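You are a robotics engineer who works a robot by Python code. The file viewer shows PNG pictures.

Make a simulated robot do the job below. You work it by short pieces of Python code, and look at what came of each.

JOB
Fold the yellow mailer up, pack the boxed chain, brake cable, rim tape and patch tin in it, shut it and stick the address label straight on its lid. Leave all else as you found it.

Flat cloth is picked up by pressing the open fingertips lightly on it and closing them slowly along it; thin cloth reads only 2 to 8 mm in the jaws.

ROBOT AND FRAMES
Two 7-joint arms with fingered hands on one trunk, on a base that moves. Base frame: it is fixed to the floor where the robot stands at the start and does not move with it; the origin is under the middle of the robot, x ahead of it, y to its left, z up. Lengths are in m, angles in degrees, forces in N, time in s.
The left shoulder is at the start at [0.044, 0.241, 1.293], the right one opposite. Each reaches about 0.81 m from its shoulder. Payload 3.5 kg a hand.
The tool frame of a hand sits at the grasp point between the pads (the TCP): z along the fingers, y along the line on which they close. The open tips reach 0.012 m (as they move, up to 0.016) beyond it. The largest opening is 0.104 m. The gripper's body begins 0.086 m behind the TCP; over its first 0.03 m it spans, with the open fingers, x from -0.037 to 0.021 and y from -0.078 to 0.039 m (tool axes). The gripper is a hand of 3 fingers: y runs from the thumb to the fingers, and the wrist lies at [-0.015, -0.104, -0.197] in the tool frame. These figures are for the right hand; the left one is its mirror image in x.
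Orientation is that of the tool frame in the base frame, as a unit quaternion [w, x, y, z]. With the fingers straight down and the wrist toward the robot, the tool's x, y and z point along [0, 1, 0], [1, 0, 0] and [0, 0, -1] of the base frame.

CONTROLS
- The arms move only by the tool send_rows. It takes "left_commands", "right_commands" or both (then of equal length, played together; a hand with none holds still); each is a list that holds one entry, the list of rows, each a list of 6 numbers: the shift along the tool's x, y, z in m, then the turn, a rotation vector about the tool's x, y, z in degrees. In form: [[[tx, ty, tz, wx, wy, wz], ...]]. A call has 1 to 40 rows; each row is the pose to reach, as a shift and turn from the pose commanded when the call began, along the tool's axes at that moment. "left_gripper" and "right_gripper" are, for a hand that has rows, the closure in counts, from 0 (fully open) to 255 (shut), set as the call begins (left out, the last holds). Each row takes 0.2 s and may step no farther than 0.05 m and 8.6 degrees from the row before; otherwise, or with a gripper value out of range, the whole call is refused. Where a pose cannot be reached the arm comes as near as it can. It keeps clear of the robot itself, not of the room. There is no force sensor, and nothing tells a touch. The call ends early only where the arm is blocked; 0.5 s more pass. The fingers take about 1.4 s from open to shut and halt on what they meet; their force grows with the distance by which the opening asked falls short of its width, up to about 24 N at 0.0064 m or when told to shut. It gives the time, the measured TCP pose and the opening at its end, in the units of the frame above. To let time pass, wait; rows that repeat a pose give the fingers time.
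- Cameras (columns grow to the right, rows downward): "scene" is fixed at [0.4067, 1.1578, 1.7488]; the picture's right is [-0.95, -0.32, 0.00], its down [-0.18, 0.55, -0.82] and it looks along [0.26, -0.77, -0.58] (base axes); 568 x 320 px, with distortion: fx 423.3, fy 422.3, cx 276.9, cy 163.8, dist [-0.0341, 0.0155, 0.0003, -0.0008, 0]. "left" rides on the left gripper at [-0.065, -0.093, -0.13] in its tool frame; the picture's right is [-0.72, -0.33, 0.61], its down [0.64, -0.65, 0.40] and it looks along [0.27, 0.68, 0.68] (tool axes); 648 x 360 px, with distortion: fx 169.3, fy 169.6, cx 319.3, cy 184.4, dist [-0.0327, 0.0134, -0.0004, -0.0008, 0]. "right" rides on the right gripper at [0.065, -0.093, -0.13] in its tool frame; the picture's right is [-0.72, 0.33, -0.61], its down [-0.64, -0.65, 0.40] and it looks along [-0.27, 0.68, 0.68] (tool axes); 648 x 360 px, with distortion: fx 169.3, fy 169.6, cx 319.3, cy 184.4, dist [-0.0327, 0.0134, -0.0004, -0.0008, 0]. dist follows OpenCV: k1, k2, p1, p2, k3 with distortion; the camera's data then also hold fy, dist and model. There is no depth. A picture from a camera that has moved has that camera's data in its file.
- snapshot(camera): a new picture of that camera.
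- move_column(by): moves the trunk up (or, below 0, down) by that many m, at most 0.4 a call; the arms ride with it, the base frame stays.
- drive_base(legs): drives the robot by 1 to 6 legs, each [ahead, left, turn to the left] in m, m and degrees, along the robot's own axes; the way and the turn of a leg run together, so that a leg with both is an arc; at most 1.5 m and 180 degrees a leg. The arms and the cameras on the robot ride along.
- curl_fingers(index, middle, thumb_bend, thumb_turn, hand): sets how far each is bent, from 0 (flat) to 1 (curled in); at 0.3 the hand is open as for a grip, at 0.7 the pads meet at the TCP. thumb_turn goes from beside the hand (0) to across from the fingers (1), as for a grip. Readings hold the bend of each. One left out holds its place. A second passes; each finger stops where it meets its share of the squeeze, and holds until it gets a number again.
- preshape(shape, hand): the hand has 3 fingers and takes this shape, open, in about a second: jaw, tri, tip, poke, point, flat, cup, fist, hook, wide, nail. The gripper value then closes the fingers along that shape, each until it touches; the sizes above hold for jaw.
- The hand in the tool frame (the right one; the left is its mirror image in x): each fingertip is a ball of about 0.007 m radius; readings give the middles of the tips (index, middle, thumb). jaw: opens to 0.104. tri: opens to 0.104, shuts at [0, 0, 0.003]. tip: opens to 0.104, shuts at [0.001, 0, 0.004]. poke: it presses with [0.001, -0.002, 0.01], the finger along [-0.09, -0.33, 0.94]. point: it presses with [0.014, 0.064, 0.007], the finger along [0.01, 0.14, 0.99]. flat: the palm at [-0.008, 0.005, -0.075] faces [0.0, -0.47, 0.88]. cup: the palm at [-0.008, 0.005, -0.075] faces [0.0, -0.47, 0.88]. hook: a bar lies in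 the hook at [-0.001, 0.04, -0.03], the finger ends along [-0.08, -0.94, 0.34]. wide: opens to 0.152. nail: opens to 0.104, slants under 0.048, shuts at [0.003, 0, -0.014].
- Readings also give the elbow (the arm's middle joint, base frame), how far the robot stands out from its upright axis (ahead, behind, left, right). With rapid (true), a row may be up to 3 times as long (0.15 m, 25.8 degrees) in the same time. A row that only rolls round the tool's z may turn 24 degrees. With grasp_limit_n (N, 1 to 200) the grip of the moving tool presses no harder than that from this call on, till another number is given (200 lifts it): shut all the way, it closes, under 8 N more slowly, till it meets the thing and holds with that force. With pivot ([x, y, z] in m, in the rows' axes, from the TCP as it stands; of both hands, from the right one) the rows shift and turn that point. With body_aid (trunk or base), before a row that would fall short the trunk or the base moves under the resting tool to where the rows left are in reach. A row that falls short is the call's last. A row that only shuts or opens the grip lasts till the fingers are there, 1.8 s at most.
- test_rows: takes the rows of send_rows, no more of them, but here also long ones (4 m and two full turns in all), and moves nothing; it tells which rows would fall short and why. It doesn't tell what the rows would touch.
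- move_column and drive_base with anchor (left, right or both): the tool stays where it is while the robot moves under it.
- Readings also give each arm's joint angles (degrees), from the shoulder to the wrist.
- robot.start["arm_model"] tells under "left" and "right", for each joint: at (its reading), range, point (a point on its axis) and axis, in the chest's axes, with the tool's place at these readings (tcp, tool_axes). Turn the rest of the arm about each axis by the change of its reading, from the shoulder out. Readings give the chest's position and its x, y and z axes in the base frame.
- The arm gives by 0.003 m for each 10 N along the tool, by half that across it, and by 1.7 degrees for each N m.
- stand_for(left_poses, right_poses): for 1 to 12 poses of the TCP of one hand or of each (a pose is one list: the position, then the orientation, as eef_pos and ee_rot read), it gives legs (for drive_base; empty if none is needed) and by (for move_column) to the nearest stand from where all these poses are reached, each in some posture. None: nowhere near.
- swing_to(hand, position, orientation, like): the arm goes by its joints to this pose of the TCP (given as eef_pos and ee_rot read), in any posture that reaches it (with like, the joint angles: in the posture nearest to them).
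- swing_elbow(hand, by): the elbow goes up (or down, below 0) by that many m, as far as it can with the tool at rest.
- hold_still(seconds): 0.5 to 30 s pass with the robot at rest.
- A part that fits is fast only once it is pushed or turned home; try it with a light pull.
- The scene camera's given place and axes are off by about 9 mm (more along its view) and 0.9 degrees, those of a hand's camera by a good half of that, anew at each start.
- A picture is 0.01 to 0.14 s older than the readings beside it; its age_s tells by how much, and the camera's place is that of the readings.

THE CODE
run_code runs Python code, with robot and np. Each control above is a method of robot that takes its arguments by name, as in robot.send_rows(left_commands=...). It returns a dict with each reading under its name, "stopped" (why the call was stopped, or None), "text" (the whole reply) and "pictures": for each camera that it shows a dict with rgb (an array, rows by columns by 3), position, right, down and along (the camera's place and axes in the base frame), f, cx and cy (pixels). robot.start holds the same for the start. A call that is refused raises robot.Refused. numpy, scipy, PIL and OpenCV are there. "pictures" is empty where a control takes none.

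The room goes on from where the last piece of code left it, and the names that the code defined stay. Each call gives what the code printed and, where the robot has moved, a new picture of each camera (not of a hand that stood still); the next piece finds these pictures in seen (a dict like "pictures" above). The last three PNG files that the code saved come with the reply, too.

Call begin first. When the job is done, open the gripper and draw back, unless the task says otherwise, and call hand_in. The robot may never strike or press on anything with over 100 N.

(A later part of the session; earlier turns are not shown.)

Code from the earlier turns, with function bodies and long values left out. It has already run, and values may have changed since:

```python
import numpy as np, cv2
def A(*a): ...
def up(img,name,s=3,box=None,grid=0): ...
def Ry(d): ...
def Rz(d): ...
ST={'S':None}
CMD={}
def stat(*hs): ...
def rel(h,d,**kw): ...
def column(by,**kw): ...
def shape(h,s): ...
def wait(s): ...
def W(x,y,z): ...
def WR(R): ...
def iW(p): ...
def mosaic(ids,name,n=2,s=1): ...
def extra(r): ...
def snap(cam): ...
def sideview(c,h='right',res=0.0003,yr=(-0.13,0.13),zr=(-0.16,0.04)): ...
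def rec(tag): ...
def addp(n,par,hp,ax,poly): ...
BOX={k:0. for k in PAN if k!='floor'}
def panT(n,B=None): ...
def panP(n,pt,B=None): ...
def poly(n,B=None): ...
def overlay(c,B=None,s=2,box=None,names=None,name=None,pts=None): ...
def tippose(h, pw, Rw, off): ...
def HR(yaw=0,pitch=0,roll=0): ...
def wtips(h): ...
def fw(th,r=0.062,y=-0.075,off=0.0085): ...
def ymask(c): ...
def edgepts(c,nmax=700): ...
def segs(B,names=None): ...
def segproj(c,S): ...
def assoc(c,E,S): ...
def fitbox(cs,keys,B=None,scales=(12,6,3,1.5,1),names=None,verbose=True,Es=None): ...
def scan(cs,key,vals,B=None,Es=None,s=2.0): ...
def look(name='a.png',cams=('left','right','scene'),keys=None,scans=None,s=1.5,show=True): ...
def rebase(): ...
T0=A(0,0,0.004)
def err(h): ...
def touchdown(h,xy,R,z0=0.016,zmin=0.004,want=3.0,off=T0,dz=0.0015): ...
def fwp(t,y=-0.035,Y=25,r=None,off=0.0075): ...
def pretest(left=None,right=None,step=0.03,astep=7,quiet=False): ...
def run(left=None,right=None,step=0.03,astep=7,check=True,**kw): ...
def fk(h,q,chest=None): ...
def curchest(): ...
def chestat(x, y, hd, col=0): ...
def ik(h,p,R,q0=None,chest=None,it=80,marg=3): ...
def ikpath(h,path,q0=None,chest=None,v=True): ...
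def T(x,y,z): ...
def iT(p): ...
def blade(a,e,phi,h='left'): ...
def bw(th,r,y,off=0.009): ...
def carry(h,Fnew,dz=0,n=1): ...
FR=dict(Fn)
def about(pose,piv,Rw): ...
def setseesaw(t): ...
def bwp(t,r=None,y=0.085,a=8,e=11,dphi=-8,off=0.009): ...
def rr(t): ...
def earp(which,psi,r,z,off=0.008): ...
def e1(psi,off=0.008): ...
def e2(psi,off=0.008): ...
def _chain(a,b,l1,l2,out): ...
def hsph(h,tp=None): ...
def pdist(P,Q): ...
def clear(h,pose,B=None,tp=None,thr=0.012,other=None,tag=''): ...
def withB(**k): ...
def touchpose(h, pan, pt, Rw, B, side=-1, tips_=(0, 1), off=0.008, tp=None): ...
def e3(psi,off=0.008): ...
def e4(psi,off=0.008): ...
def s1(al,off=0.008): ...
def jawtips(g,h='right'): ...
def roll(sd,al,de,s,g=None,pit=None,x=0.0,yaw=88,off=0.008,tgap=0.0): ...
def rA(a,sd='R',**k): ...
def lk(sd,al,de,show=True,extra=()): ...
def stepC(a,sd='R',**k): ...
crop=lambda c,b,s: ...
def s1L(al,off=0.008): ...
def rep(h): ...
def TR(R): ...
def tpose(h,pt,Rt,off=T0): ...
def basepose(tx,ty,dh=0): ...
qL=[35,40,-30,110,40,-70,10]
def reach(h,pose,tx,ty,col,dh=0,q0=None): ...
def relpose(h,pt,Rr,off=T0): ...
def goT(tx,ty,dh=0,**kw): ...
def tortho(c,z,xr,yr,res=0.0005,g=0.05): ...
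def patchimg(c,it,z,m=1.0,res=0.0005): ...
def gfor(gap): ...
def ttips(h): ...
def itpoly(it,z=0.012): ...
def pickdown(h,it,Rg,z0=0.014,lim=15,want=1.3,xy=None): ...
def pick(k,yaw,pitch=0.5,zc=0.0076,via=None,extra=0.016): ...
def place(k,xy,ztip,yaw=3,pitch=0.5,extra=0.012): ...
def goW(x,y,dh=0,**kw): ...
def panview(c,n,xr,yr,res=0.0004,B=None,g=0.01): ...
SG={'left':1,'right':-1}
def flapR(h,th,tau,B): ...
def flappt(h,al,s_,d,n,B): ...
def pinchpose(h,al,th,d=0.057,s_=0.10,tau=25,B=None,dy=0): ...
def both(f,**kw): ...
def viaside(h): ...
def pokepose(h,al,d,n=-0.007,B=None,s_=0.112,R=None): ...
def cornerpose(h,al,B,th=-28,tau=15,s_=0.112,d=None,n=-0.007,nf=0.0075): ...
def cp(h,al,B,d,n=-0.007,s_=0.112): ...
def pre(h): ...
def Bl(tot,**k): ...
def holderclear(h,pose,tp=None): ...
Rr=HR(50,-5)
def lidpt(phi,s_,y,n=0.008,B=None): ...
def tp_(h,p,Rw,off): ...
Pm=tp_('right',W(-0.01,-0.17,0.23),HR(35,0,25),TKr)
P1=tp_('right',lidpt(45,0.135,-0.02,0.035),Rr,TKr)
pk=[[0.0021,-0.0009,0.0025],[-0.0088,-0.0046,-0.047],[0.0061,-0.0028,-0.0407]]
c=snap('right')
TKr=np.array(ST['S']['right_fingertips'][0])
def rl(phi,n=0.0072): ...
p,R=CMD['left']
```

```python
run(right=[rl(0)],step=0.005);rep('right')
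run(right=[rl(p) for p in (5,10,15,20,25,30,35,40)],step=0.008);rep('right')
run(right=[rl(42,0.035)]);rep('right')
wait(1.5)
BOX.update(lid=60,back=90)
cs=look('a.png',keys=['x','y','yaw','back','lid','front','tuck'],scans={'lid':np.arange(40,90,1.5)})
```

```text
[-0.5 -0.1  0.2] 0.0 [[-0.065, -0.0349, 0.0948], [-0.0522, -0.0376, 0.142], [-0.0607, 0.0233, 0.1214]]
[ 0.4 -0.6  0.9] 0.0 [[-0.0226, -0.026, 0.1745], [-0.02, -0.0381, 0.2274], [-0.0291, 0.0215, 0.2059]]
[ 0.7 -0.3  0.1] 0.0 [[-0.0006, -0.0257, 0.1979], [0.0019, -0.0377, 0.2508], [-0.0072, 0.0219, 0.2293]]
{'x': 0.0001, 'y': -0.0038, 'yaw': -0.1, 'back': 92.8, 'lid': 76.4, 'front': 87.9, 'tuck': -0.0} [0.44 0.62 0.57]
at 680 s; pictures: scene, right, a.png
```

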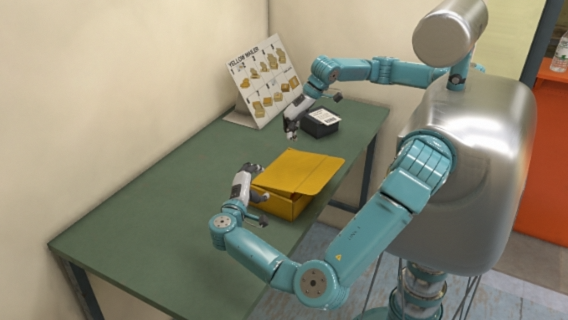

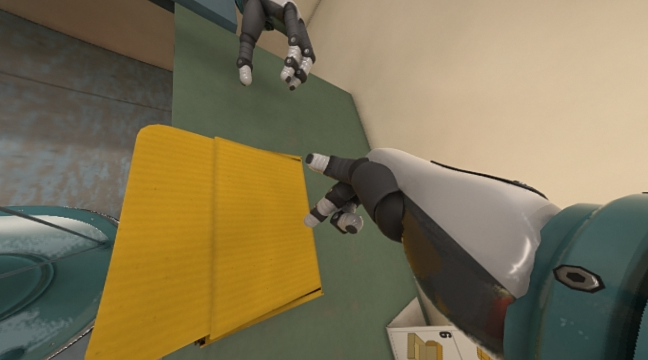

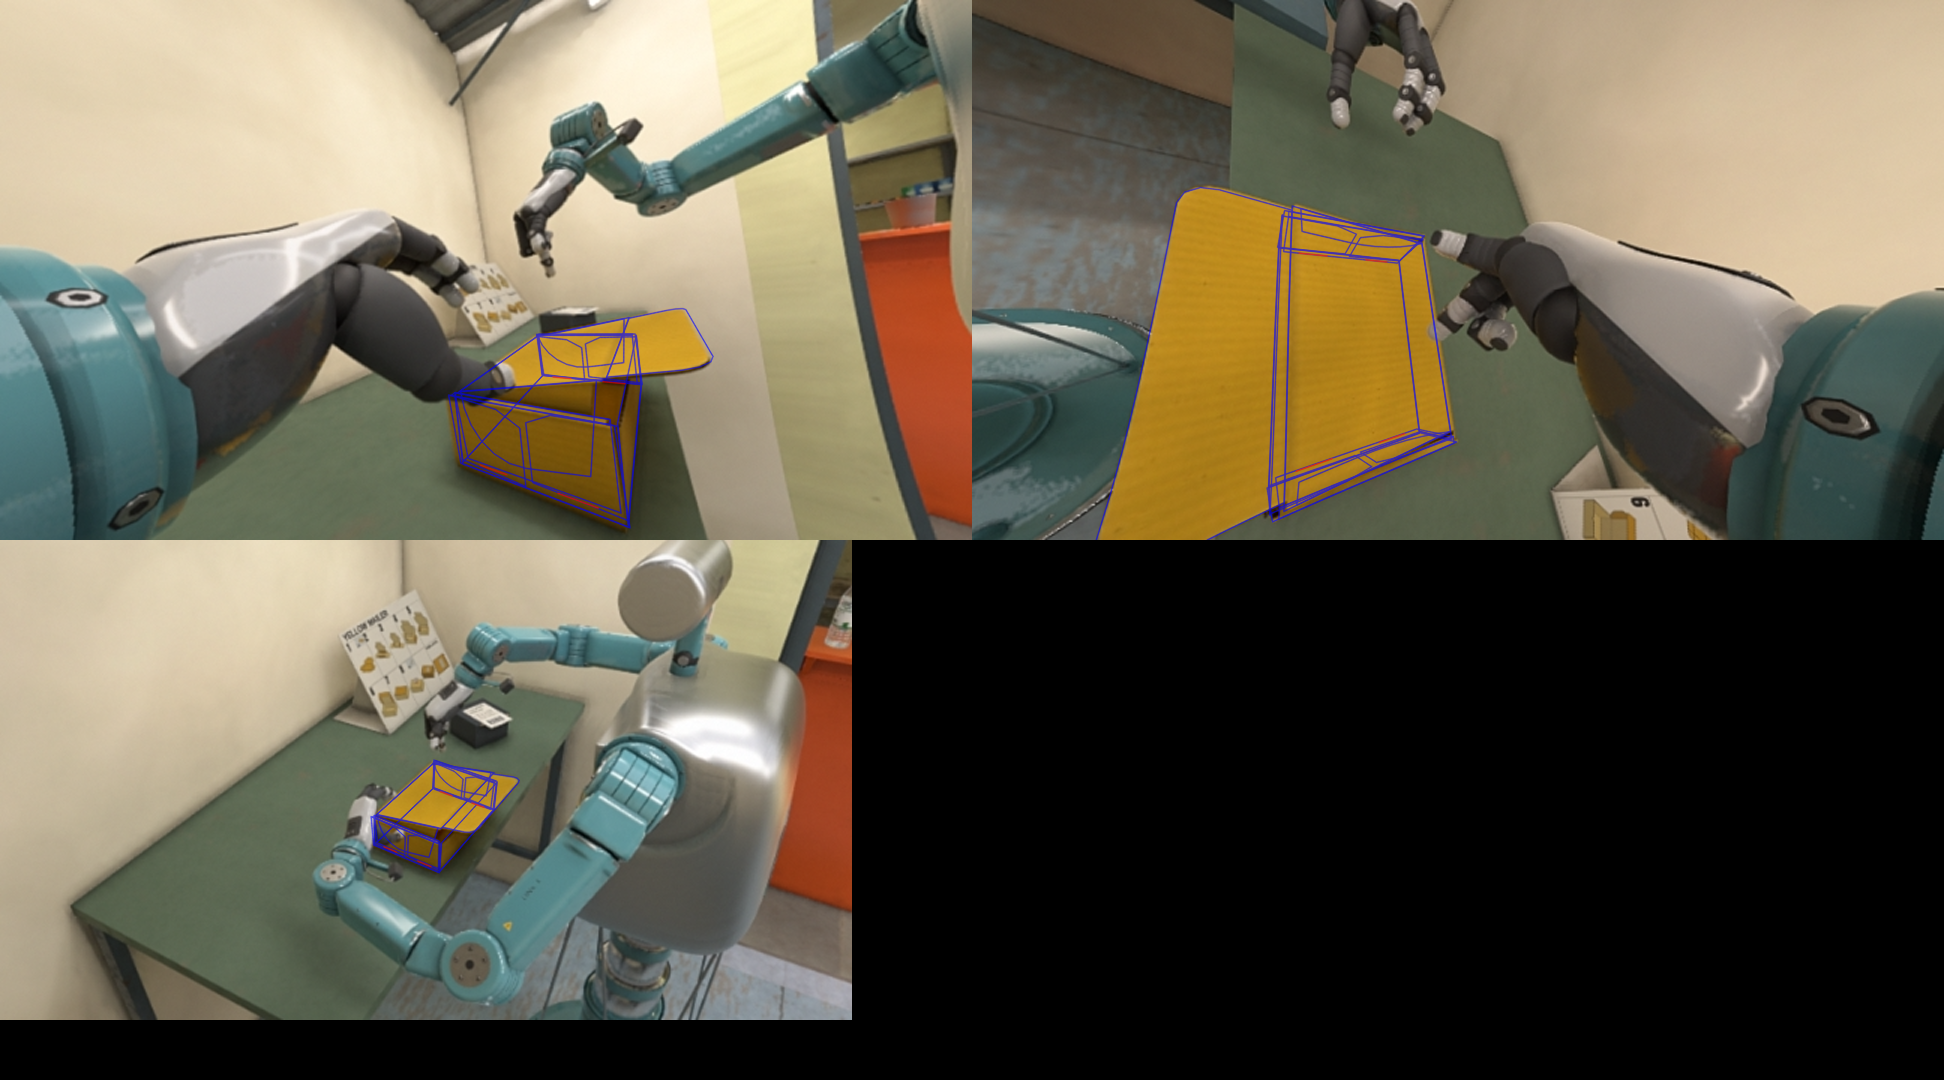

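```python
BOX.update(dustL=87,dustR=87);rebase()
X,Y,H=ST['S']['robot x, y, heading'];print(iW(A(X,Y,0)),H-FR['a'],ST['S']['chest position'])
def chW(x,y,col,dh=0): p=W(x,y,0);return chestat(p[0],p[1],FR['a']+dh,col)
TH0={h:jawtips(0,h) for h in SG}
def tuckpt(phi,gam,t,y,n=0.008,B=None):
    b=dict(B or BOX);b['lid']=180-phi-b['back'];b['tuck']=gam;return panP('tuck',(0.3188+t,y,0.001-n),b),b
def thumbpose(phi,gam,t,pitch,y=-0.02,n=0.008,yaw=20,B=None,g=0):
    p,b=tuckpt(phi,gam,t,y,n,B);return tp_('right',p,HR(yaw,pitch),jawtips(g)[2]),b
js=jawtips(255,'left')
Rs=HR(-55,0)
PS=tp_('left',W(0.090,0.03,0.066),Rs,js.mean(0))
S1=[(11,0,0.059,15),(0.5,12,0.058,20),(2,45,0.055,32),(5,72,0.052,42)]
S2=[(33,45,0.058,5),(33,103,0.052,25),(22,101,0.052,30)]
for bx,col in ((-0.53,-0.1),(-0.56,-0.12)):
    ch=chW(bx,0,col);print('--',bx,col)
    q,e,pts=ik('left',*PS,qL,ch,it=150);print('L',q.round(0),'%.3f'%e,iW(pts[3]).round(2),iW(pts[5]).round(2))
    q=qL
    for a in S1+S2:
        P,b=thumbpose(*a);q,e,pts=ik('right',*P,q,ch,it=150);print(a,q.round(0),'%.3f'%e,iW(pts[3]).round(2),iW(pts[5]).round(2))
for a in S1+S2:
    P,b=thumbpose(*a);clear('right',P,b,tp=jawtips(0),other=(*PS,js),tag=str(a),thr=0.015)
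clear('left',PS,withB(lid=55),tp=js,thr=0.02);clear('left',PS,tp=js,thr=0.02)
```

```text
frame {'o': array([0.7177, 0.09  , 0.8505]), 'a': -13.950594705687125}
[-0.4784 -0.0069 -0.8505] 1.4505947056871253 [0.2847, 0.1926, 1.2555]
-- -0.53 -0.1
L [ 67.   8. -44.  63.  55. -71. -21.] 0.000 [-0.2   0.26  0.21] [0.04 0.12 0.27]
(11, 0, 0.059, 15) [  46.   10.  -50.  129.    7. -102.   40.] 0.000 [-0.26 -0.27  0.12] [-0.22 -0.07  0.31]
(0.5, 12, 0.058, 20) [ 38.  15. -56. 130.  -3. -89.  43.] 0.000 [-0.3 -0.3  0.1] [-0.24 -0.07  0.25]
(2, 45, 0.055, 32) [ 31.  21. -59. 130. -18. -73.  49.] 0.000 [-0.34 -0.33  0.08] [-0.26 -0.08  0.2 ]
(5, 72, 0.052, 42) [ 27.  24. -60. 127. -31. -61.  56.] 0.000 [-0.36 -0.34  0.08] [-0.26 -0.09  0.17]
(33, 45, 0.058, 5) [  56.    5.  -44.  117.   20. -109.   38.] 0.000 [-0.23 -0.25  0.16] [-0.17 -0.06  0.36]
(33, 103, 0.052, 25) [ 45.  14. -50. 124.   3. -85.  41.] 0.000 [-0.27 -0.29  0.12] [-0.19 -0.08  0.28]
(22, 101, 0.052, 30) [ 39.  18. -54. 126.  -7. -77.  44.] 0.000 [-0.3  -0.31  0.1 ] [-0.21 -0.08  0.24]
-- -0.56 -0.12
L [ 74.   4. -43.  51.  57. -71. -26.] 0.000 [-0.21  0.24  0.22] [0.04 0.12 0.27]
(11, 0, 0.059, 15) [  52.    9.  -47.  124.   12. -101.   39.] 0.000 [-0.27 -0.27  0.12] [-0.22 -0.07  0.31]
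(0.5, 12, 0.058, 20) [ 43.  14. -53. 126.   2. -90.  42.] 0.000 [-0.31 -0.29  0.09] [-0.24 -0.07  0.25]
(2, 45, 0.055, 32) [ 36.  20. -56. 127. -12. -74.  47.] 0.000 [-0.34 -0.32  0.07] [-0.26 -0.08  0.2 ]
(5, 72, 0.052, 42) [ 32.  22. -57. 125. -24. -61.  52.] 0.000 [-0.36 -0.33  0.07] [-0.26 -0.09  0.17]
(33, 45, 0.058, 5) [  62.    5.  -43.  111.   23. -107.   37.] 0.000 [-0.24 -0.24  0.16] [-0.17 -0.06  0.36]
(33, 103, 0.052, 25) [ 51.  13. -48. 119.   7. -84.  39.] 0.000 [-0.28 -0.29  0.12] [-0.19 -0.08  0.28]
(22, 101, 0.052, 30) [ 44.  16. -51. 122.  -2. -77.  42.] 0.000 [-0.3 -0.3  0.1] [-0.21 -0.08  0.24]
(11, 0, 0.059, 15) thT-tuck -1, th2-tuck 12
(0.5, 12, 0.058, 20) thT-tuck -1, th2-tuck 12
(2, 45, 0.055, 32) thT-tuck -0, th2-tuck 10
(5, 72, 0.052, 42) thT-tuck -0, th2-tuck 8
(33, 45, 0.058, 5) thT-tuck -1, th2-tuck 11, ind1-OTHER cam 22
(33, 103, 0.052, 25) thT-tuck -1, th2-tuck 5
(22, 101, 0.052, 30) thT-tuck -0, thT-front 2, th2-tuck 4, th2-front 14, th1-tuck 15, th1-lid 15
 th2-back -7, th2-lid -7, thT-back -3, indT-back -1, ind2-back 2, ind2-lid 3, thT-lid 6
 th2-back -7, th2-lid -7, thT-back -3, indT-back -1, ind2-back 2, ind2-lid 3, thT-lid 6
at 680 s; pictures: none, as the robot has not moved
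```

```python
def mind(h,pose,pans,B=None,tp=None):
    nm,P,r=hsph(h,tp);P=pose[0]+P@pose[1].T
    d=np.min([pdist(P,poly(n,B))-r for n in pans],axis=0);return nm[d.argmin()],d.min()
Rs=Rz(0)@Ry(8)@HR(-72,0)
BOX.update(back=91,lid=78.2)
for x in (0.090,0.092,0.094):
    PS=tp_('left',W(x,0.025,0.062),Rs,js.mean(0));clear('left',PS,withB(lid=55),tp=js,thr=0.012,tag=str(x))
q,e,pts=ik('left',*PS,qL,chW(-0.54,0,-0.11),it=150);print(q.round(0),e,iW(pts[3]).round(2),iW(pts[5]).round(2))
shape('right','jaw')
run(left=[tippose('left',(0.0,0.22,0.17),HR(-35,5,-20),T0)],right=[tippose('right',(-0.02,-0.08,0.20),HR(30,10),T0)],lg=255,rg=0)
goW(-0.54,0.0)
column(-0.07,anchor='both')
stat()
cs=look('a.png',keys=['x','y','yaw','back','lid','front','tuck'])
```

```text
0.09 th2-back -5, indT-back -5, th2-lid -3, thT-back -3, ind2-back -3, ind2-lid 1, thT-lid 9
0.092 th2-back -3, indT-back -3, th2-lid -2, thT-back -1, ind2-back -1, ind2-lid 2, indT-lid 9
0.094 th2-back -1, indT-back -1, th2-lid 0, thT-back 1, ind2-back 1, ind2-lid 4, indT-lid 10
[ 87.  -7. -42.  11.  73. -75. -60.] 0.006142786023883952 [-0.18  0.18  0.3 ] [0.09 0.13 0.26]
base [0.1943, 0.218, -14.1]
base W [-0.539 -0.002] -0.1
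chest [0.2437, 0.2096, 1.1862] [0.96, -0.2413, -0.142] [-0.28, 0.474]
left p [0.7153 0.3134 1.024 ] err mm [0. 0. 0.] ang 0.0 gap 0.0 jaw j [65.5, 63.9, -47.2, 110.1, 95.4, -63.0, 9.5] elb [0.5188, 0.6584, 1.1217]
right p [0.6143 0.0274 1.0537] err mm [0. 0. 0.] ang 0.0 gap 0.0427 jaw j [80.7, 41.3, -60.5, 132.6, 53.1, -84.9, 53.4] elb [0.386, -0.2587, 1.1292]
{'x': -0.0004, 'y': 0.0019, 'yaw': -0.0, 'back': 92.3, 'lid': 77.4, 'front': 85.4, 'tuck': -1.0} [0.58 0.53 0.54]
at 687 s; pictures: scene, right, left, a.png
```

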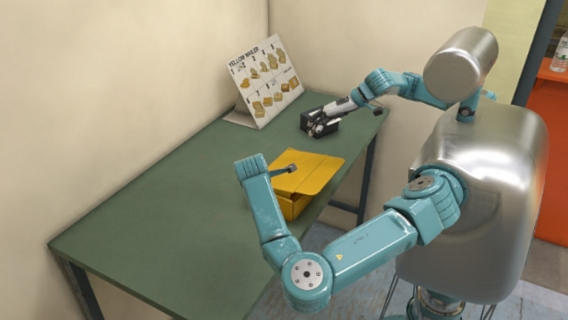

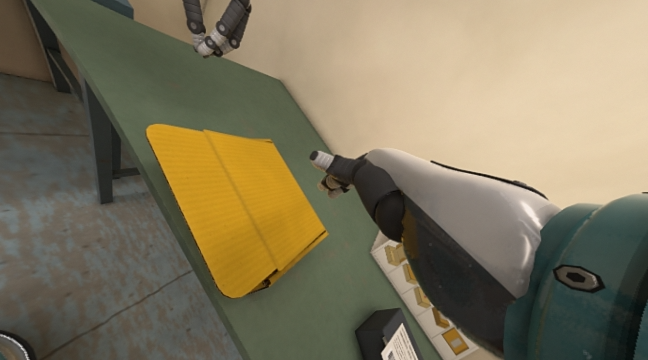

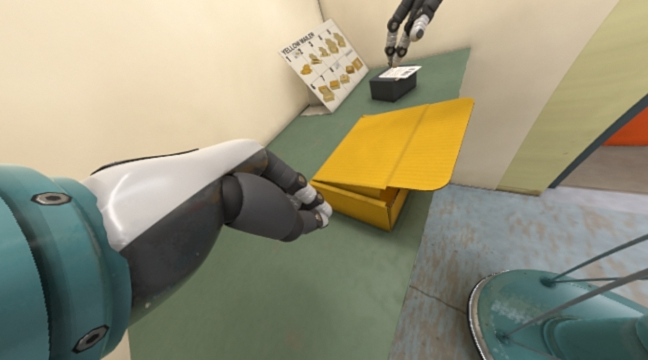

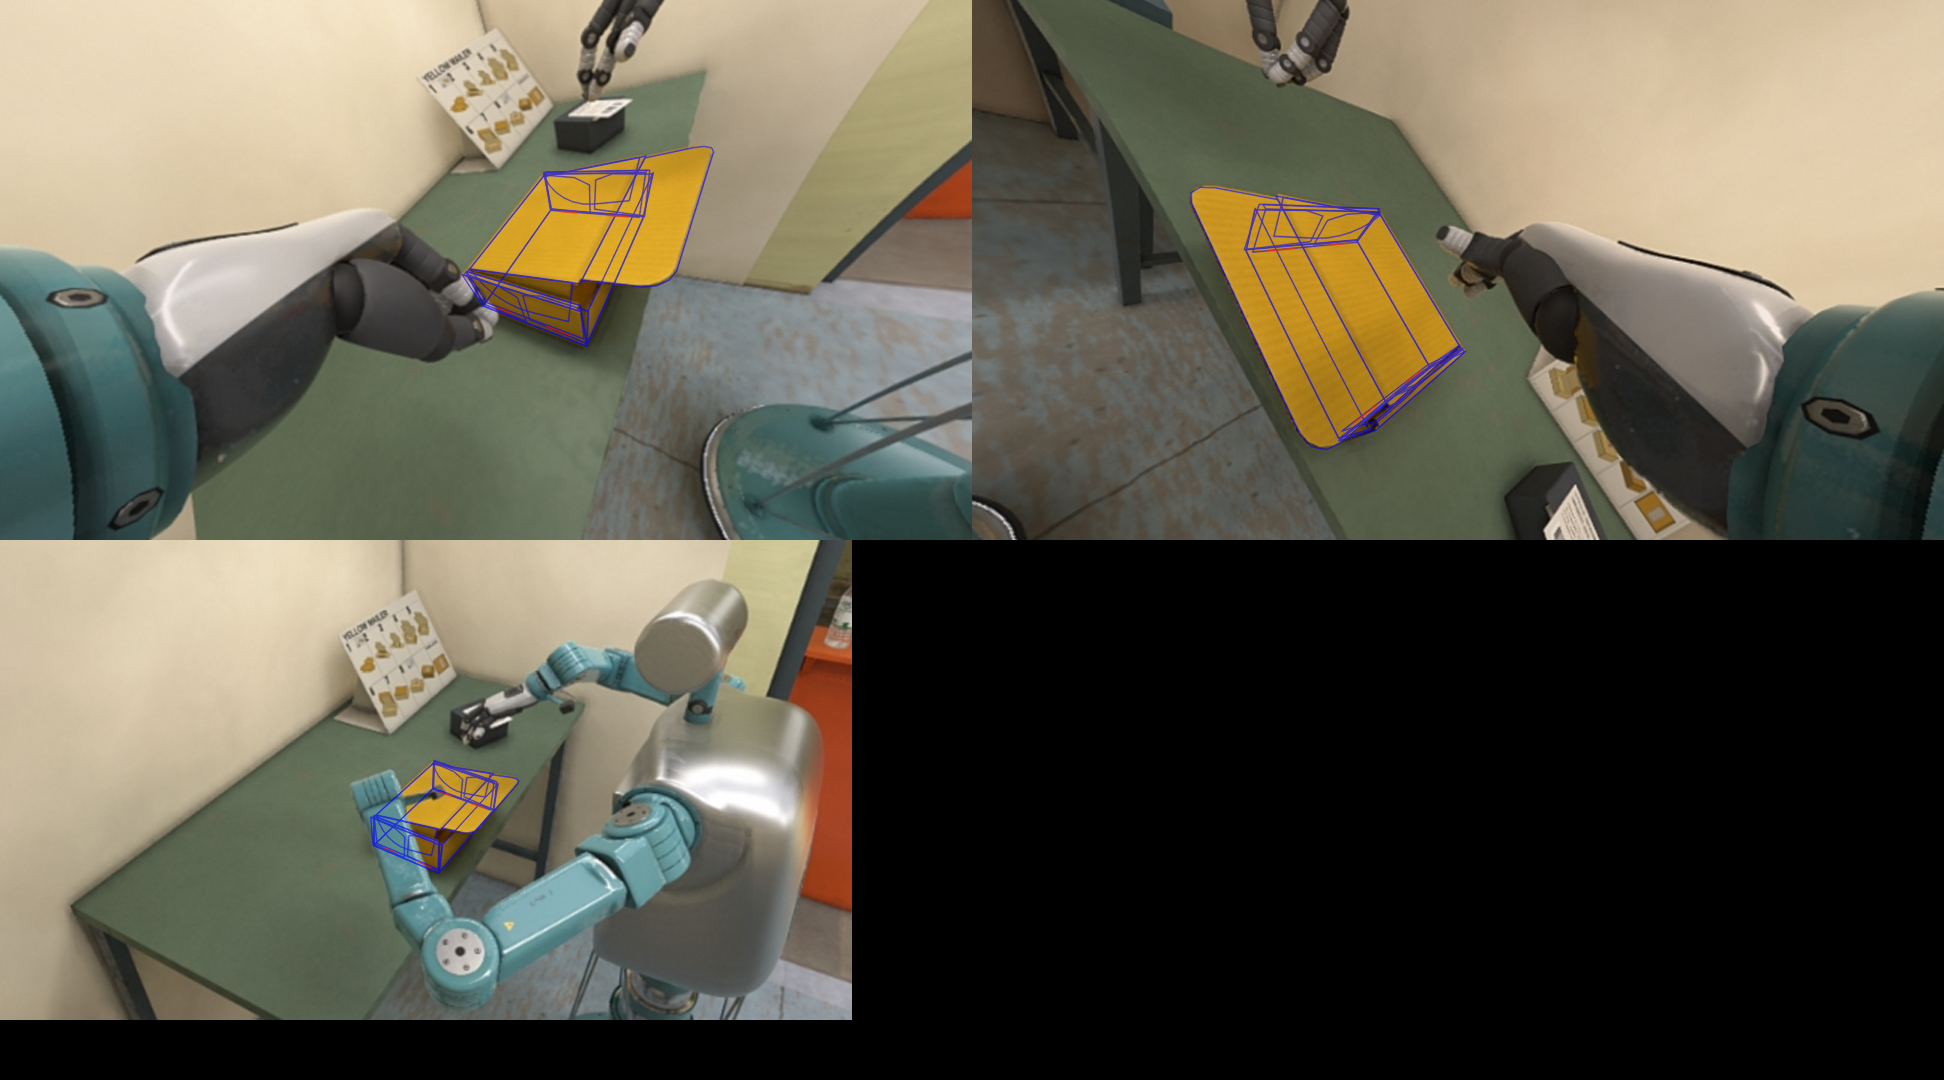

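```python
def hs(h): print(h,ST['S'][h+'_shape'],ST['S'][h+'_bend'],ST['S'][h+'_finger_gap'],ST['S'][h+'_fingertips'])
hs('right')
r=shape('right','jaw');print(extra(r));hs('right')
wait(1.0);hs('right')
```

```text
right jaw [0.3, 0.3, 0.0, 0.0] 0.0427 [[0.0043, 0.0578, 0.0028], [-0.0107, 0.059, 0.0041], [0.0348, 0.042, -0.033]]
[]
right jaw [0.3, 0.3, 0.0, 0.0] 0.0427 [[0.0043, 0.0578, 0.0028], [-0.0107, 0.059, 0.0041], [0.0371, 0.0432, -0.0347]]
right jaw [0.3, 0.3, 0.0, 0.0] 0.0427 [[0.0043, 0.0578, 0.0028], [-0.0107, 0.059, 0.0041], [0.0371, 0.0432, -0.0347]]
at 691 s; pictures: scene
```

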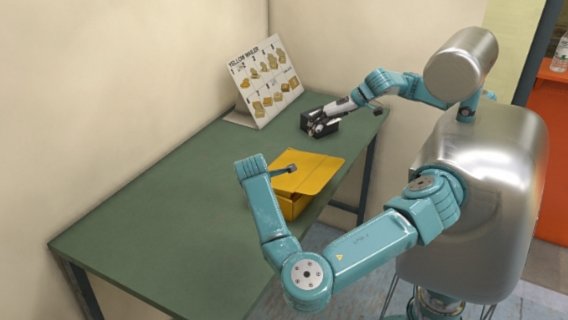

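```python
c0=snap('right');cl=snap('left')
r=shape('right','flat');hs('right');c1=snap('right')
wait(0.7);hs('right')
r=shape('right','jaw');hs('right')
wait(0.7);hs('right');c2=snap('right')
mosaic([crop(c,(240,90,440,290),3) for c in (c0,c1,c2)],'a.png',n=3)
```

```text
right flat [0.02, 0.04, 0.33, 0.15] 0.0002 [[0.0112, 0.0933, -0.0208], [-0.0107, 0.1016, -0.0144], [0.0483, 0.0514, -0.043]]
right flat [0.0, 0.0, 0.32, 0.0] 0.0961 [[0.012, 0.0964, -0.0254], [-0.0104, 0.1054, -0.0189], [0.0404, 0.0574, -0.0465]]
right jaw [0.27, 0.27, 0.33, 0.92] 0.097 [[0.0072, 0.0641, 0.0001], [-0.0111, 0.0639, 0.0029], [0.008, -0.0533, 0.0033]]
right jaw [0.3, 0.3, 0.34, 0.97] 0.0966 [[0.0049, 0.0593, 0.002], [-0.0108, 0.0605, 0.0044], [-0.0001, -0.0598, 0.0023]]
at 696 s; pictures: scene, right, a.png
```

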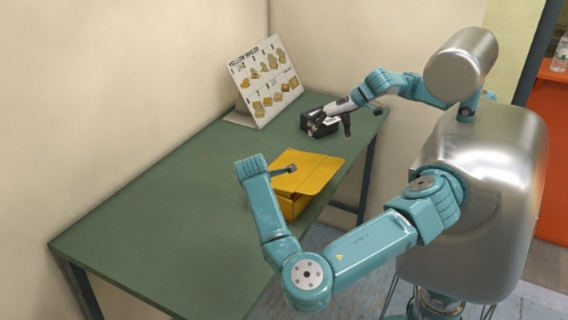

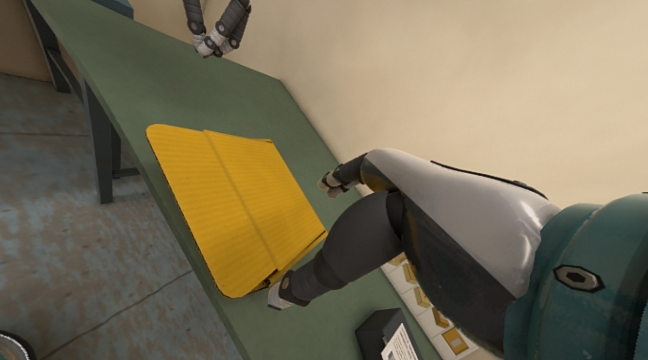

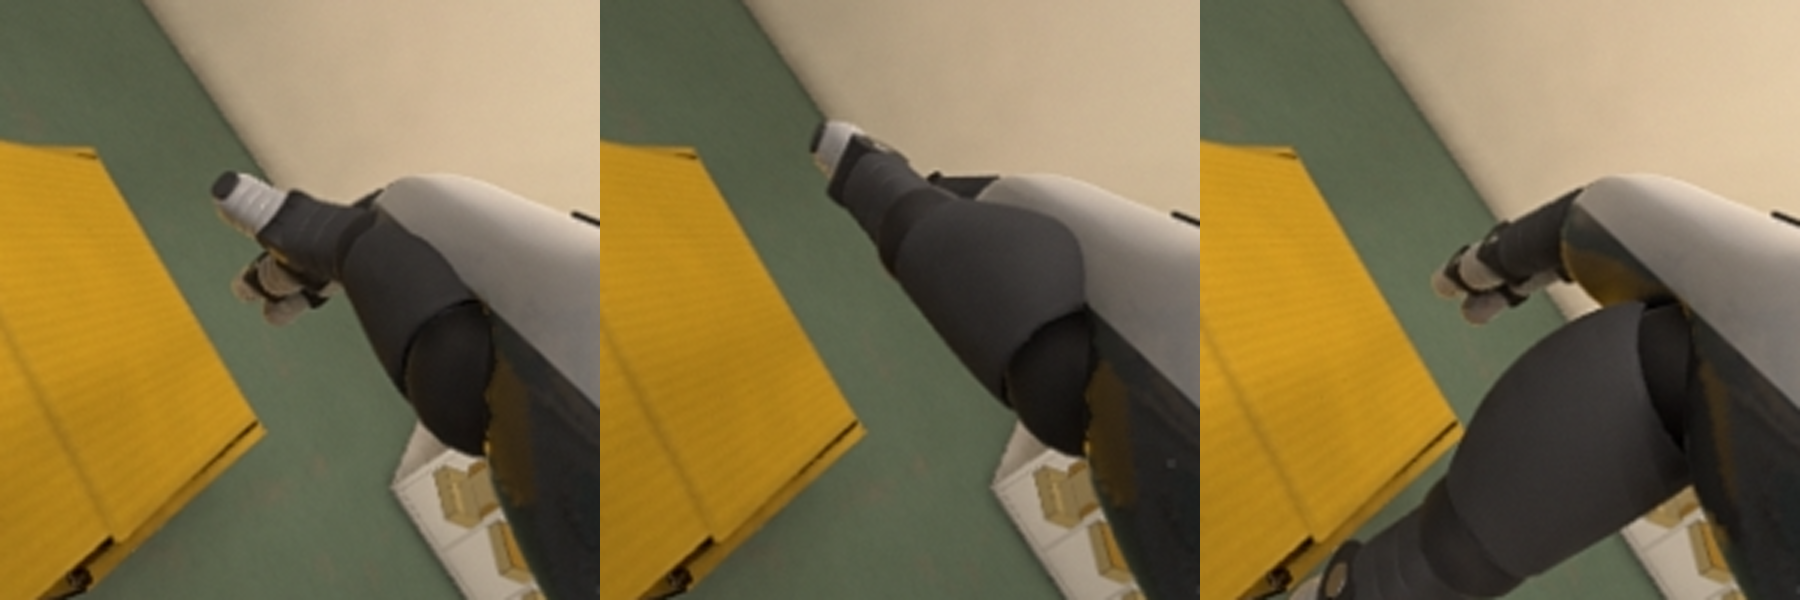

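```python
BOX.update(front=87,tuck=0,y=0.001,back=91.5,lid=78);rebase()
js=np.array(ST['S']['left_fingertips']);print(js)
best=[]
for yaw in (-50,-60,-70,-80):
  for pit in (0,-10,-20):
    for z in (0.062,0.068):
        Rs=HR(yaw,pit);x=0.088
        while mind('left',tp_('left',W(x,0.035,z),Rs,js.mean(0)),['back','lid'],withB(lid=55),js)[1]<0.0015: x+=0.0005
        PS=tp_('left',W(x,0.035,z),Rs,js.mean(0));q,e,pts=ik('left',*PS,qL,it=150)
        print(yaw,pit,z,round(x,4),mind('left',PS,['back'],withB(lid=55),js)[0],q.round(0),'%.3f'%e)
```

```text
frame {'o': array([0.7175, 0.0911, 0.8505]), 'a': -13.968680735010807}
[[-0.0065  0.0027  0.0039]
 [ 0.0109  0.0018  0.003 ]
 [ 0.0019 -0.0025  0.0005]]
-50 0 0.062 0.1005 th2 [ 69.   7. -43.  61.  52. -71. -17.] 0.000
-50 0 0.068 0.098 th2 [ 69.   8. -43.  62.  52. -72. -16.] 0.000
-50 -10 0.062 0.097 th2 [ 76.   1. -45.  48.  51. -77. -18.] 0.000
-50 -10 0.068 0.0965 th2 [ 76.   1. -45.  49.  51. -78. -18.] 0.000
-50 -20 0.062 0.096 indT [ 89. -13. -46.  11.  51. -75. -30.] 0.000
-50 -20 0.068 0.0955 indT [ 88. -11. -46.  17.  51. -77. -27.] 0.000
-60 0 0.062 0.098 th2 [ 71.   7. -44.  55.  60. -72. -30.] 0.000
-60 0 0.068 0.097 th2 [ 71.   7. -43.  56.  60. -72. -29.] 0.000
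-60 -10 0.062 0.0965 indT [ 78.   0. -46.  42.  57. -77. -31.] 0.000
-60 -10 0.068 0.0965 indT [ 78.   0. -46.  42.  57. -78. -31.] 0.000
-60 -20 0.062 0.097 indT [ 89. -13. -47.  11.  55. -76. -40.] 0.005
-60 -20 0.068 0.0965 indT [ 90. -13. -47.  11.  56. -76. -40.] 0.004
-70 0 0.062 0.0975 indT [ 75.   5. -44.  46.  68. -73. -44.] 0.000
-70 0 0.068 0.0975 indT [ 75.   5. -44.  47.  68. -74. -44.] 0.000
-70 -10 0.062 0.0975 indT [ 82.  -3. -47.  32.  63. -77. -46.] 0.000
-70 -10 0.068 0.0975 indT [ 82.  -2. -47.  32.  63. -78. -45.] 0.000
-70 -20 0.062 0.0975 indT [ 90. -13. -49.  11.  59. -77. -50.] 0.009
-70 -20 0.068 0.0975 indT [ 90. -13. -49.  11.  59. -78. -50.] 0.009
-80 0 0.062 0.098 indT [ 80.   1. -45.  32.  74. -76. -61.] 0.000
-80 0 0.068 0.098 indT [ 80.   1. -45.  32.  74. -77. -61.] 0.000
-80 -10 0.062 0.0985 indT [ 89.  -9. -47.  11.  69. -76. -66.] 0.003
-80 -10 0.068 0.098 indT [ 89.  -9. -47.  11.  69. -77. -65.] 0.002
-80 -20 0.062 0.0985 indT [ 90. -13. -50.  11.  62. -79. -60.] 0.014
-80 -20 0.068 0.098 indT [ 90. -13. -50.  11.  63. -79. -60.] 0.013
at 696 s; pictures: none, as the robot has not moved
```

```python
Rs=HR(-70,0)
run(left=[tp_('left',W(0.06,0.13,0.15),HR(-55,0),T0),tp_('left',W(0.112,0.04,0.13),Rs,T0)],lg=240)
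js=np.array(ST['S']['left_fingertips']);print(js.tolist())
x=0.088
while mind('left',tp_('left',W(x,0.03,0.06),Rs,js.mean(0)),['back','lid'],withB(lid=55),js)[1]<0.0005: x+=0.0005
print(x);XS=x
PS=tp_('left',W(x,0.03,0.06),Rs,js.mean(0))
run(left=[tp_('left',W(x+0.012,0.03,0.06),Rs,js.mean(0))],step=0.02)
run(left=[PS],step=0.005)
rep('left')
P,b=thumbpose(11,0,0.058,15,n=0.03)
run(right=[(P[0]+A(0,0,0.03),P[1]),P])
rep('right');stat()
cs=look('a.png',keys=['x','y','yaw','lid','tuck'])
```

```text
[[-0.006, 0.011, 0.0044], [0.0112, 0.0096, 0.0021], [-0.0002, -0.0113, 0.0032]]
0.1
[ 1.3  2.1 -1.1] 0.006 [[0.0968, 0.0221, 0.0577], [0.1125, 0.0293, 0.06], [0.096, 0.0448, 0.0589]]
[1.5 0.2 0.7] 0.0981 [[-0.0208, 0.0238, 0.1823], [-0.0138, 0.0096, 0.1803], [-0.1269, -0.0192, 0.1526]]
left p [0.8216 0.1008 0.9127] err mm [ 1.8  1.8 -1. ] ang 0.2 gap 0.0079 jaw j [80.6, 8.1, -61.3, 44.2, 83.9, -66.5, -43.7] elb [0.608, 0.3839, 1.1052]
right p [0.646  0.1084 1.0195] err mm [ 1.5 -0.1  0.7] ang 0.3 gap 0.0981 jaw j [80.0, 22.6, -72.7, 127.3, 30.9, -94.2, 70.1] elb [0.4491, -0.1852, 1.1005]
{'x': 0.004, 'y': 0.0008, 'yaw': 0.4, 'lid': 77.7, 'tuck': 9.3} [0.5  0.49 0.46]
at 704 s; pictures: scene, right, left, a.png
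```

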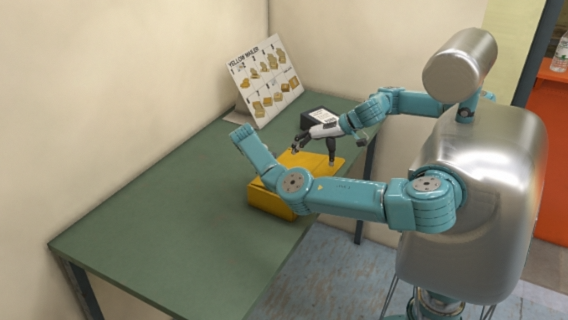

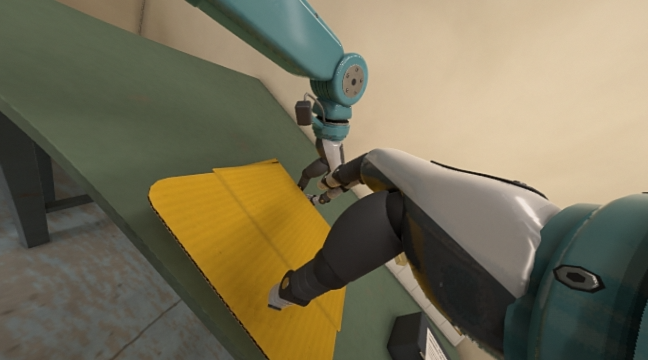

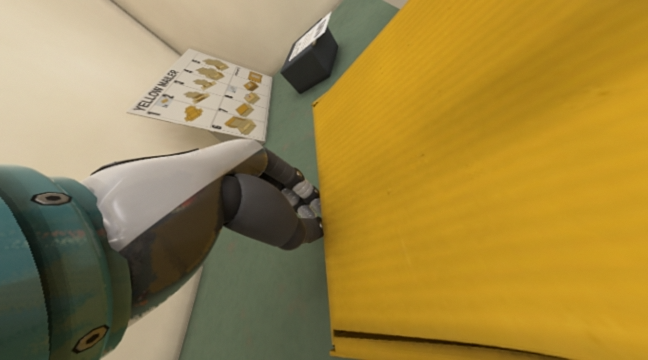

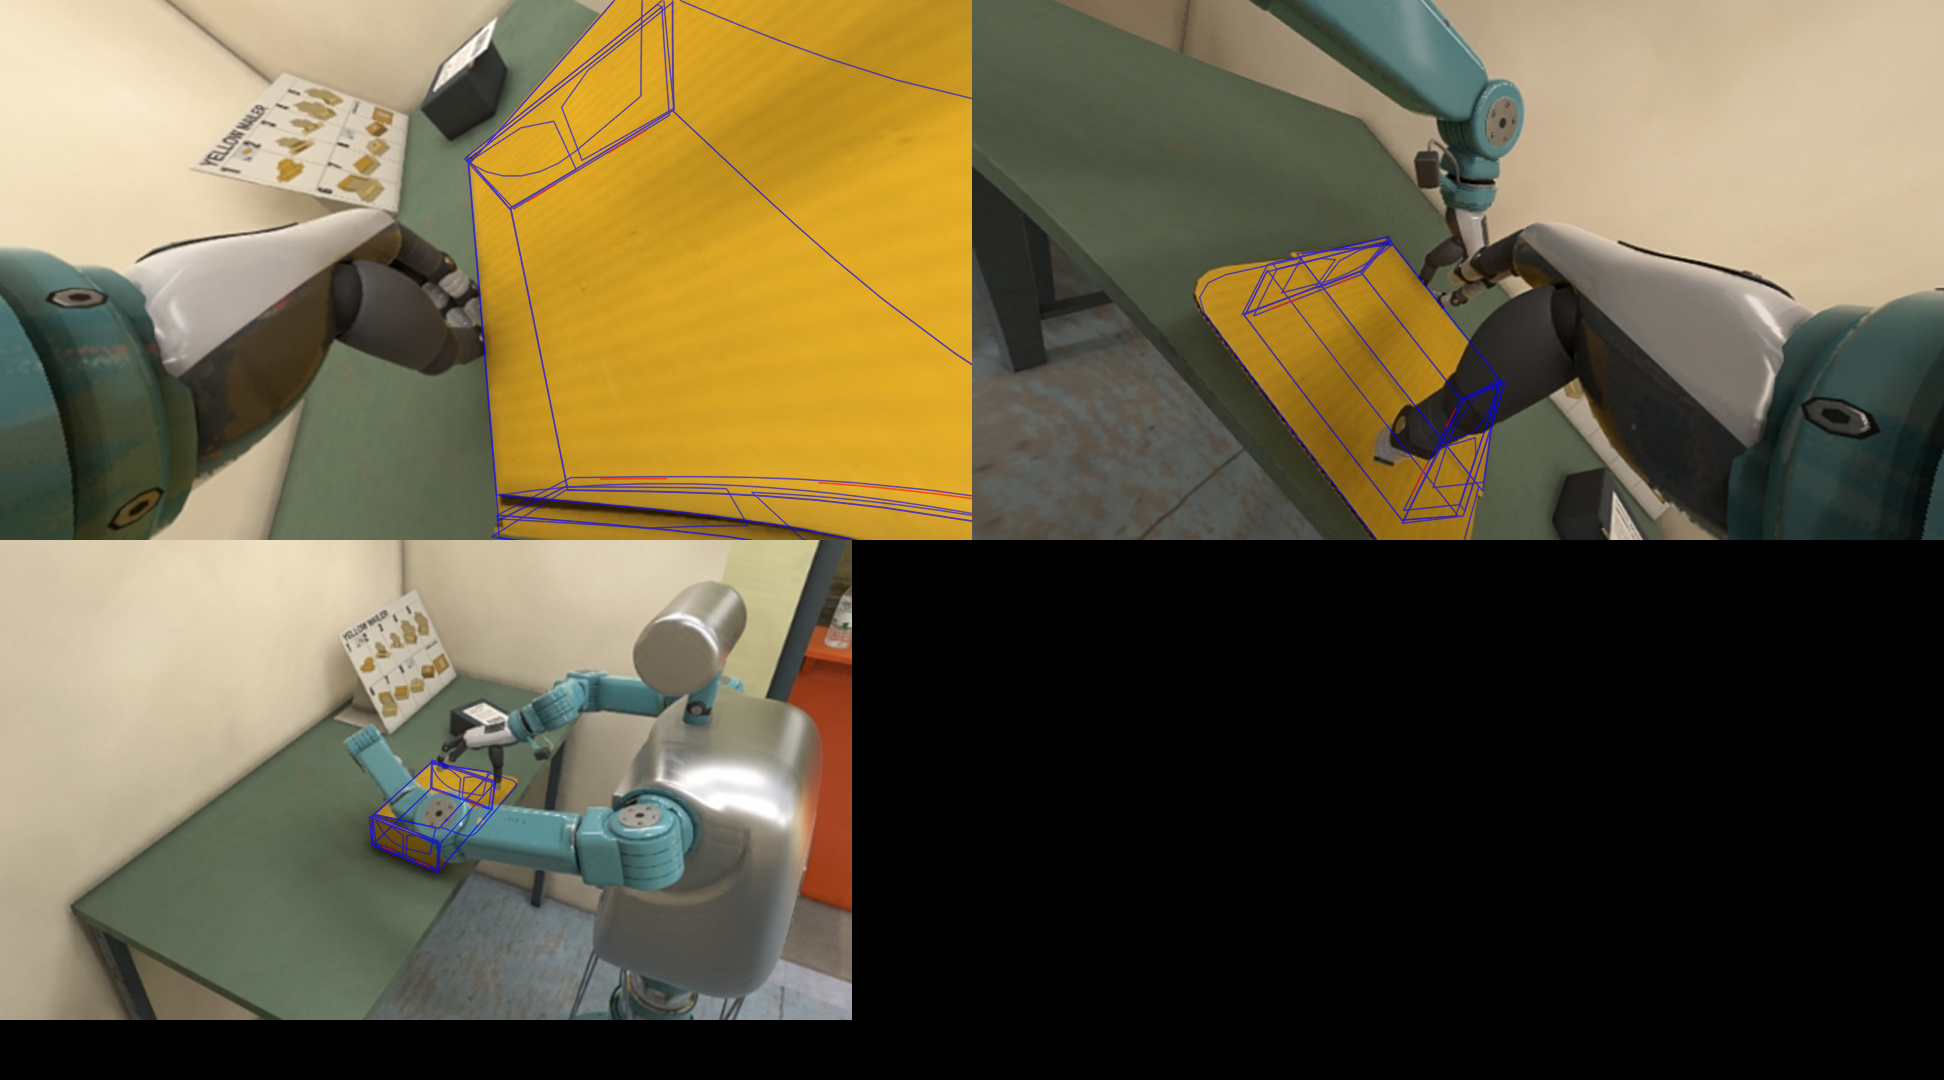

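```python
BOX.update(x=0.001,y=0.0005,yaw=0.1,tuck=0,lid=78,back=91);B0=dict(BOX)
rel('left',WR(A(-0.003,0,0)),step=0.003);rep('left')
seq=[(11,0,0.058,15),(7,5,0.058,16),(3,10,0.058,18),(0.7,15,0.0575,20),(1,25,0.0567,24),(1.3,35,0.056,28),(1.8,45,0.0553,32)]
run(right=[thumbpose(*a,B=B0,n=0.0072)[0] for a in seq],step=0.006,astep=3)
rep('right');rep('left')
BOX.update(lid=87,tuck=45)
cs=look('a.png',keys=['lid','tuck'])
```

```text
[2.  0.9 1.1] 0.0048 [[0.0944, 0.0209, 0.0599], [0.1101, 0.0281, 0.0622], [0.0922, 0.0429, 0.0606]]
[-0.5  2.   4.6] 0.096 [[-0.0314, 0.0214, 0.1194], [-0.0238, 0.0074, 0.1181], [-0.1218, -0.0167, 0.0587]]
[1.7 0.5 1.3] 0.007 [[0.0942, 0.0205, 0.0601], [0.1099, 0.0277, 0.0624], [0.0927, 0.0439, 0.0621]]
{'lid': 89.4, 'tuck': 36.2} [0.18 0.3  0.39]
at 709 s; pictures: scene, right, a.png
```

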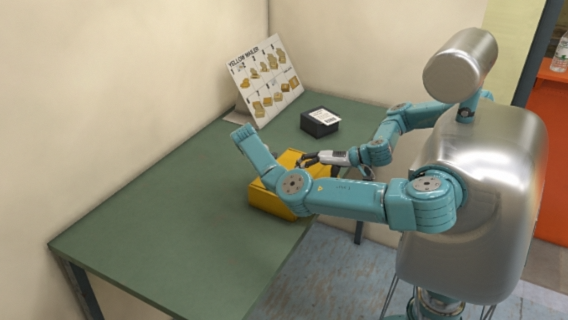

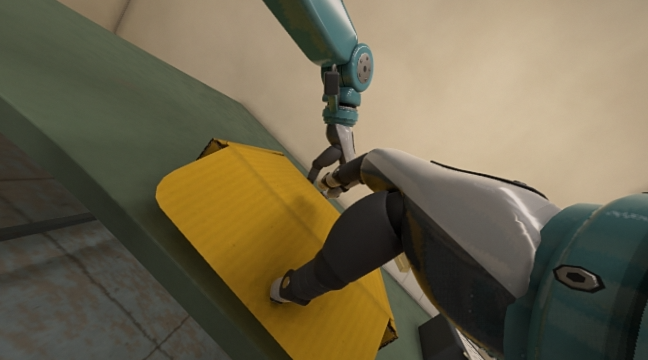

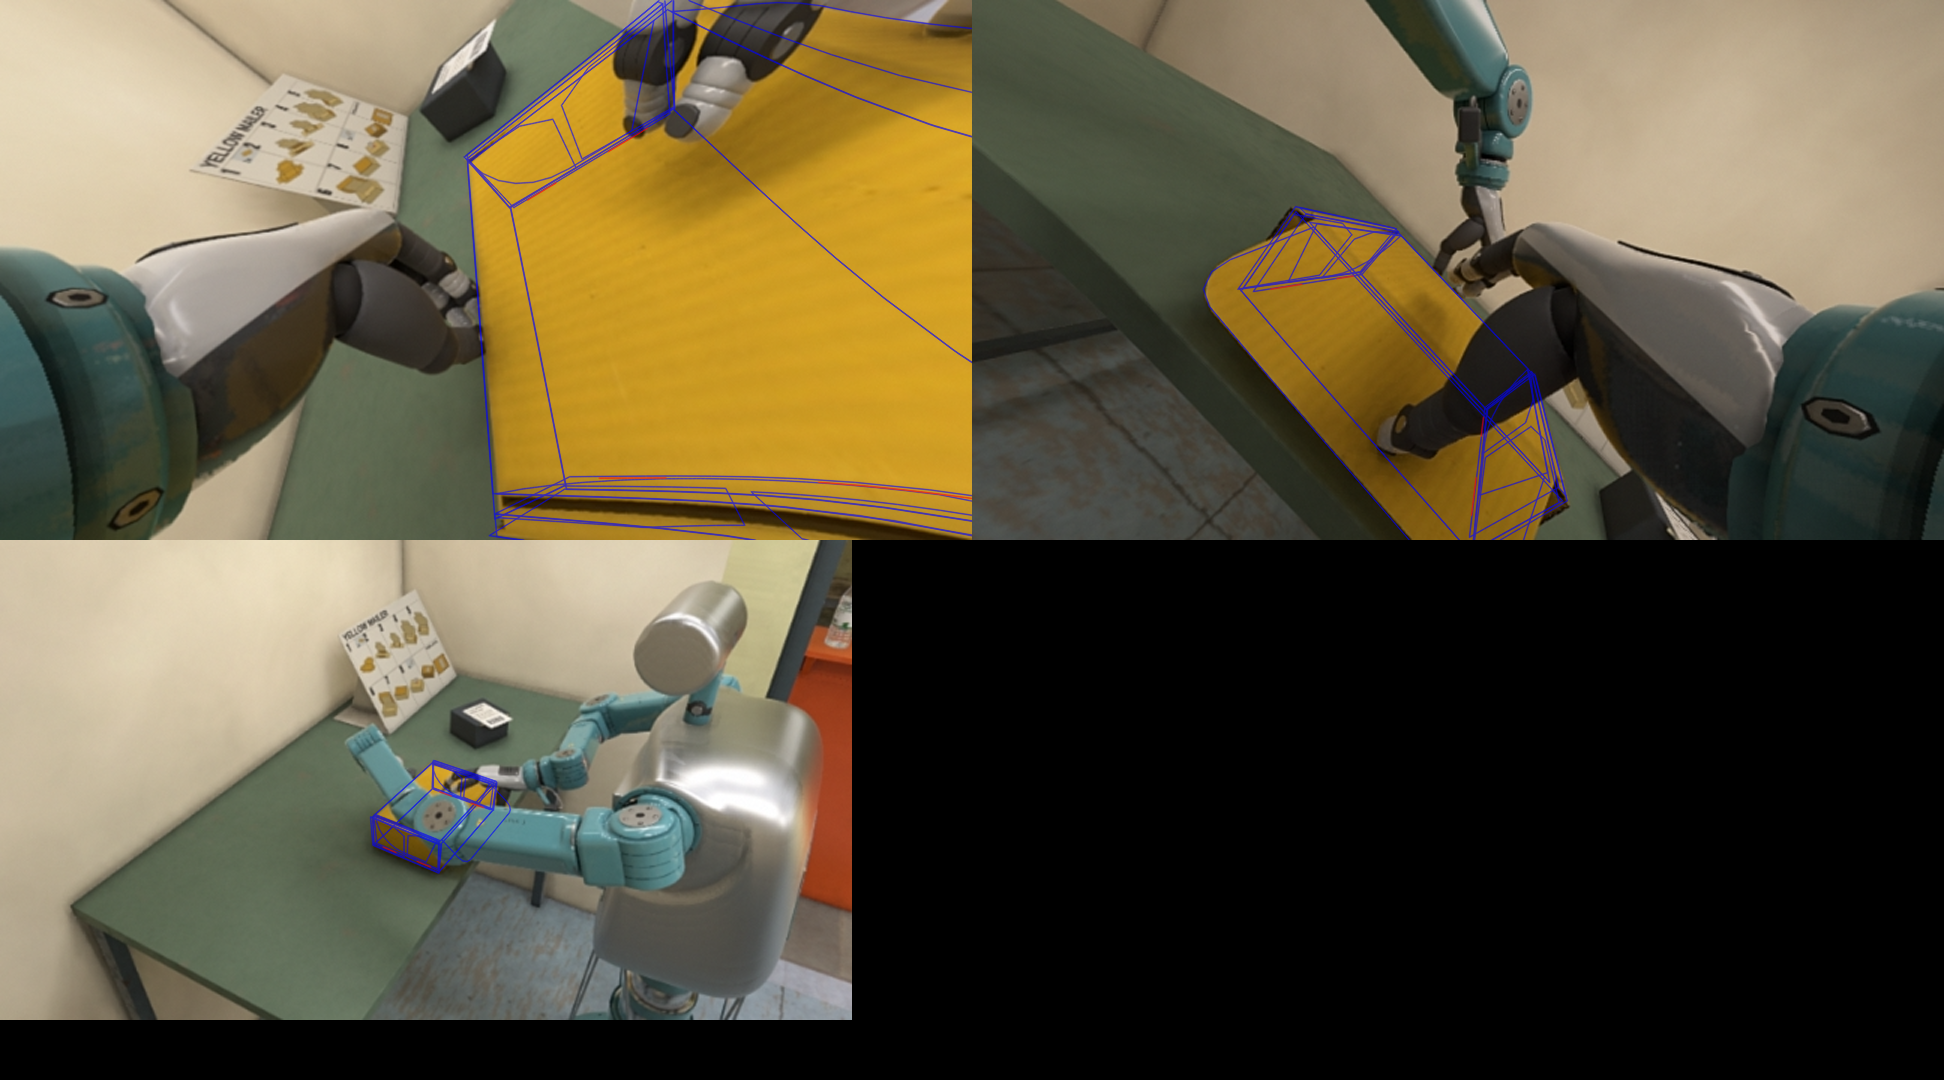

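```python
seq=[(1.5,55,0.0545,36),(1.7,63,0.0538,39),(2,71,0.053,41),(2.5,78,0.0525,43)]
for a in seq[:2]:
    run(right=[thumbpose(*a,B=B0,n=0.0072)[0]],step=0.005,astep=3);rep('right')
BOX.update(tuck=56)
cs=look('b.png',keys=['lid','tuck'],show=False)
for a in seq[2:]:
    run(right=[thumbpose(*a,B=B0,n=0.0072)[0]],step=0.005,astep=3);rep('right')
rep('left')
BOX.update(lid=87,tuck=72)
cs=look('a.png',keys=['x','yaw','lid','tuck'])
```

```text
[-1.7  1.   3.6] 0.0938 [[-0.0298, 0.0186, 0.1175], [-0.0222, 0.0047, 0.1162], [-0.1145, -0.0164, 0.0508]]
[-1.7  2.   2.2] 0.0938 [[-0.0273, 0.0185, 0.1172], [-0.0196, 0.0046, 0.116], [-0.1129, -0.0157, 0.0462]]
{'lid': 87.7, 'tuck': 49.0} [0.23 0.29 0.41]
[-2.1  2.5  3.4] 0.0939 [[-0.0236, 0.0181, 0.1191], [-0.0159, 0.0042, 0.118], [-0.1065, -0.0167, 0.0438]]
[-4.5  1.9  4.1] 0.0946 [[-0.0226, 0.0164, 0.1218], [-0.0148, 0.0025, 0.1207], [-0.1053, -0.018, 0.0441]]
[0.8 3.  0.8] 0.0055 [[0.0933, 0.0229, 0.0596], [0.109, 0.0301, 0.0619], [0.0917, 0.0475, 0.0603]]
{'x': 0.002, 'yaw': 0.9, 'lid': 86.4, 'tuck': 53.9} [0.25 0.26 0.37]
at 715 s; pictures: scene, right, a.png
```

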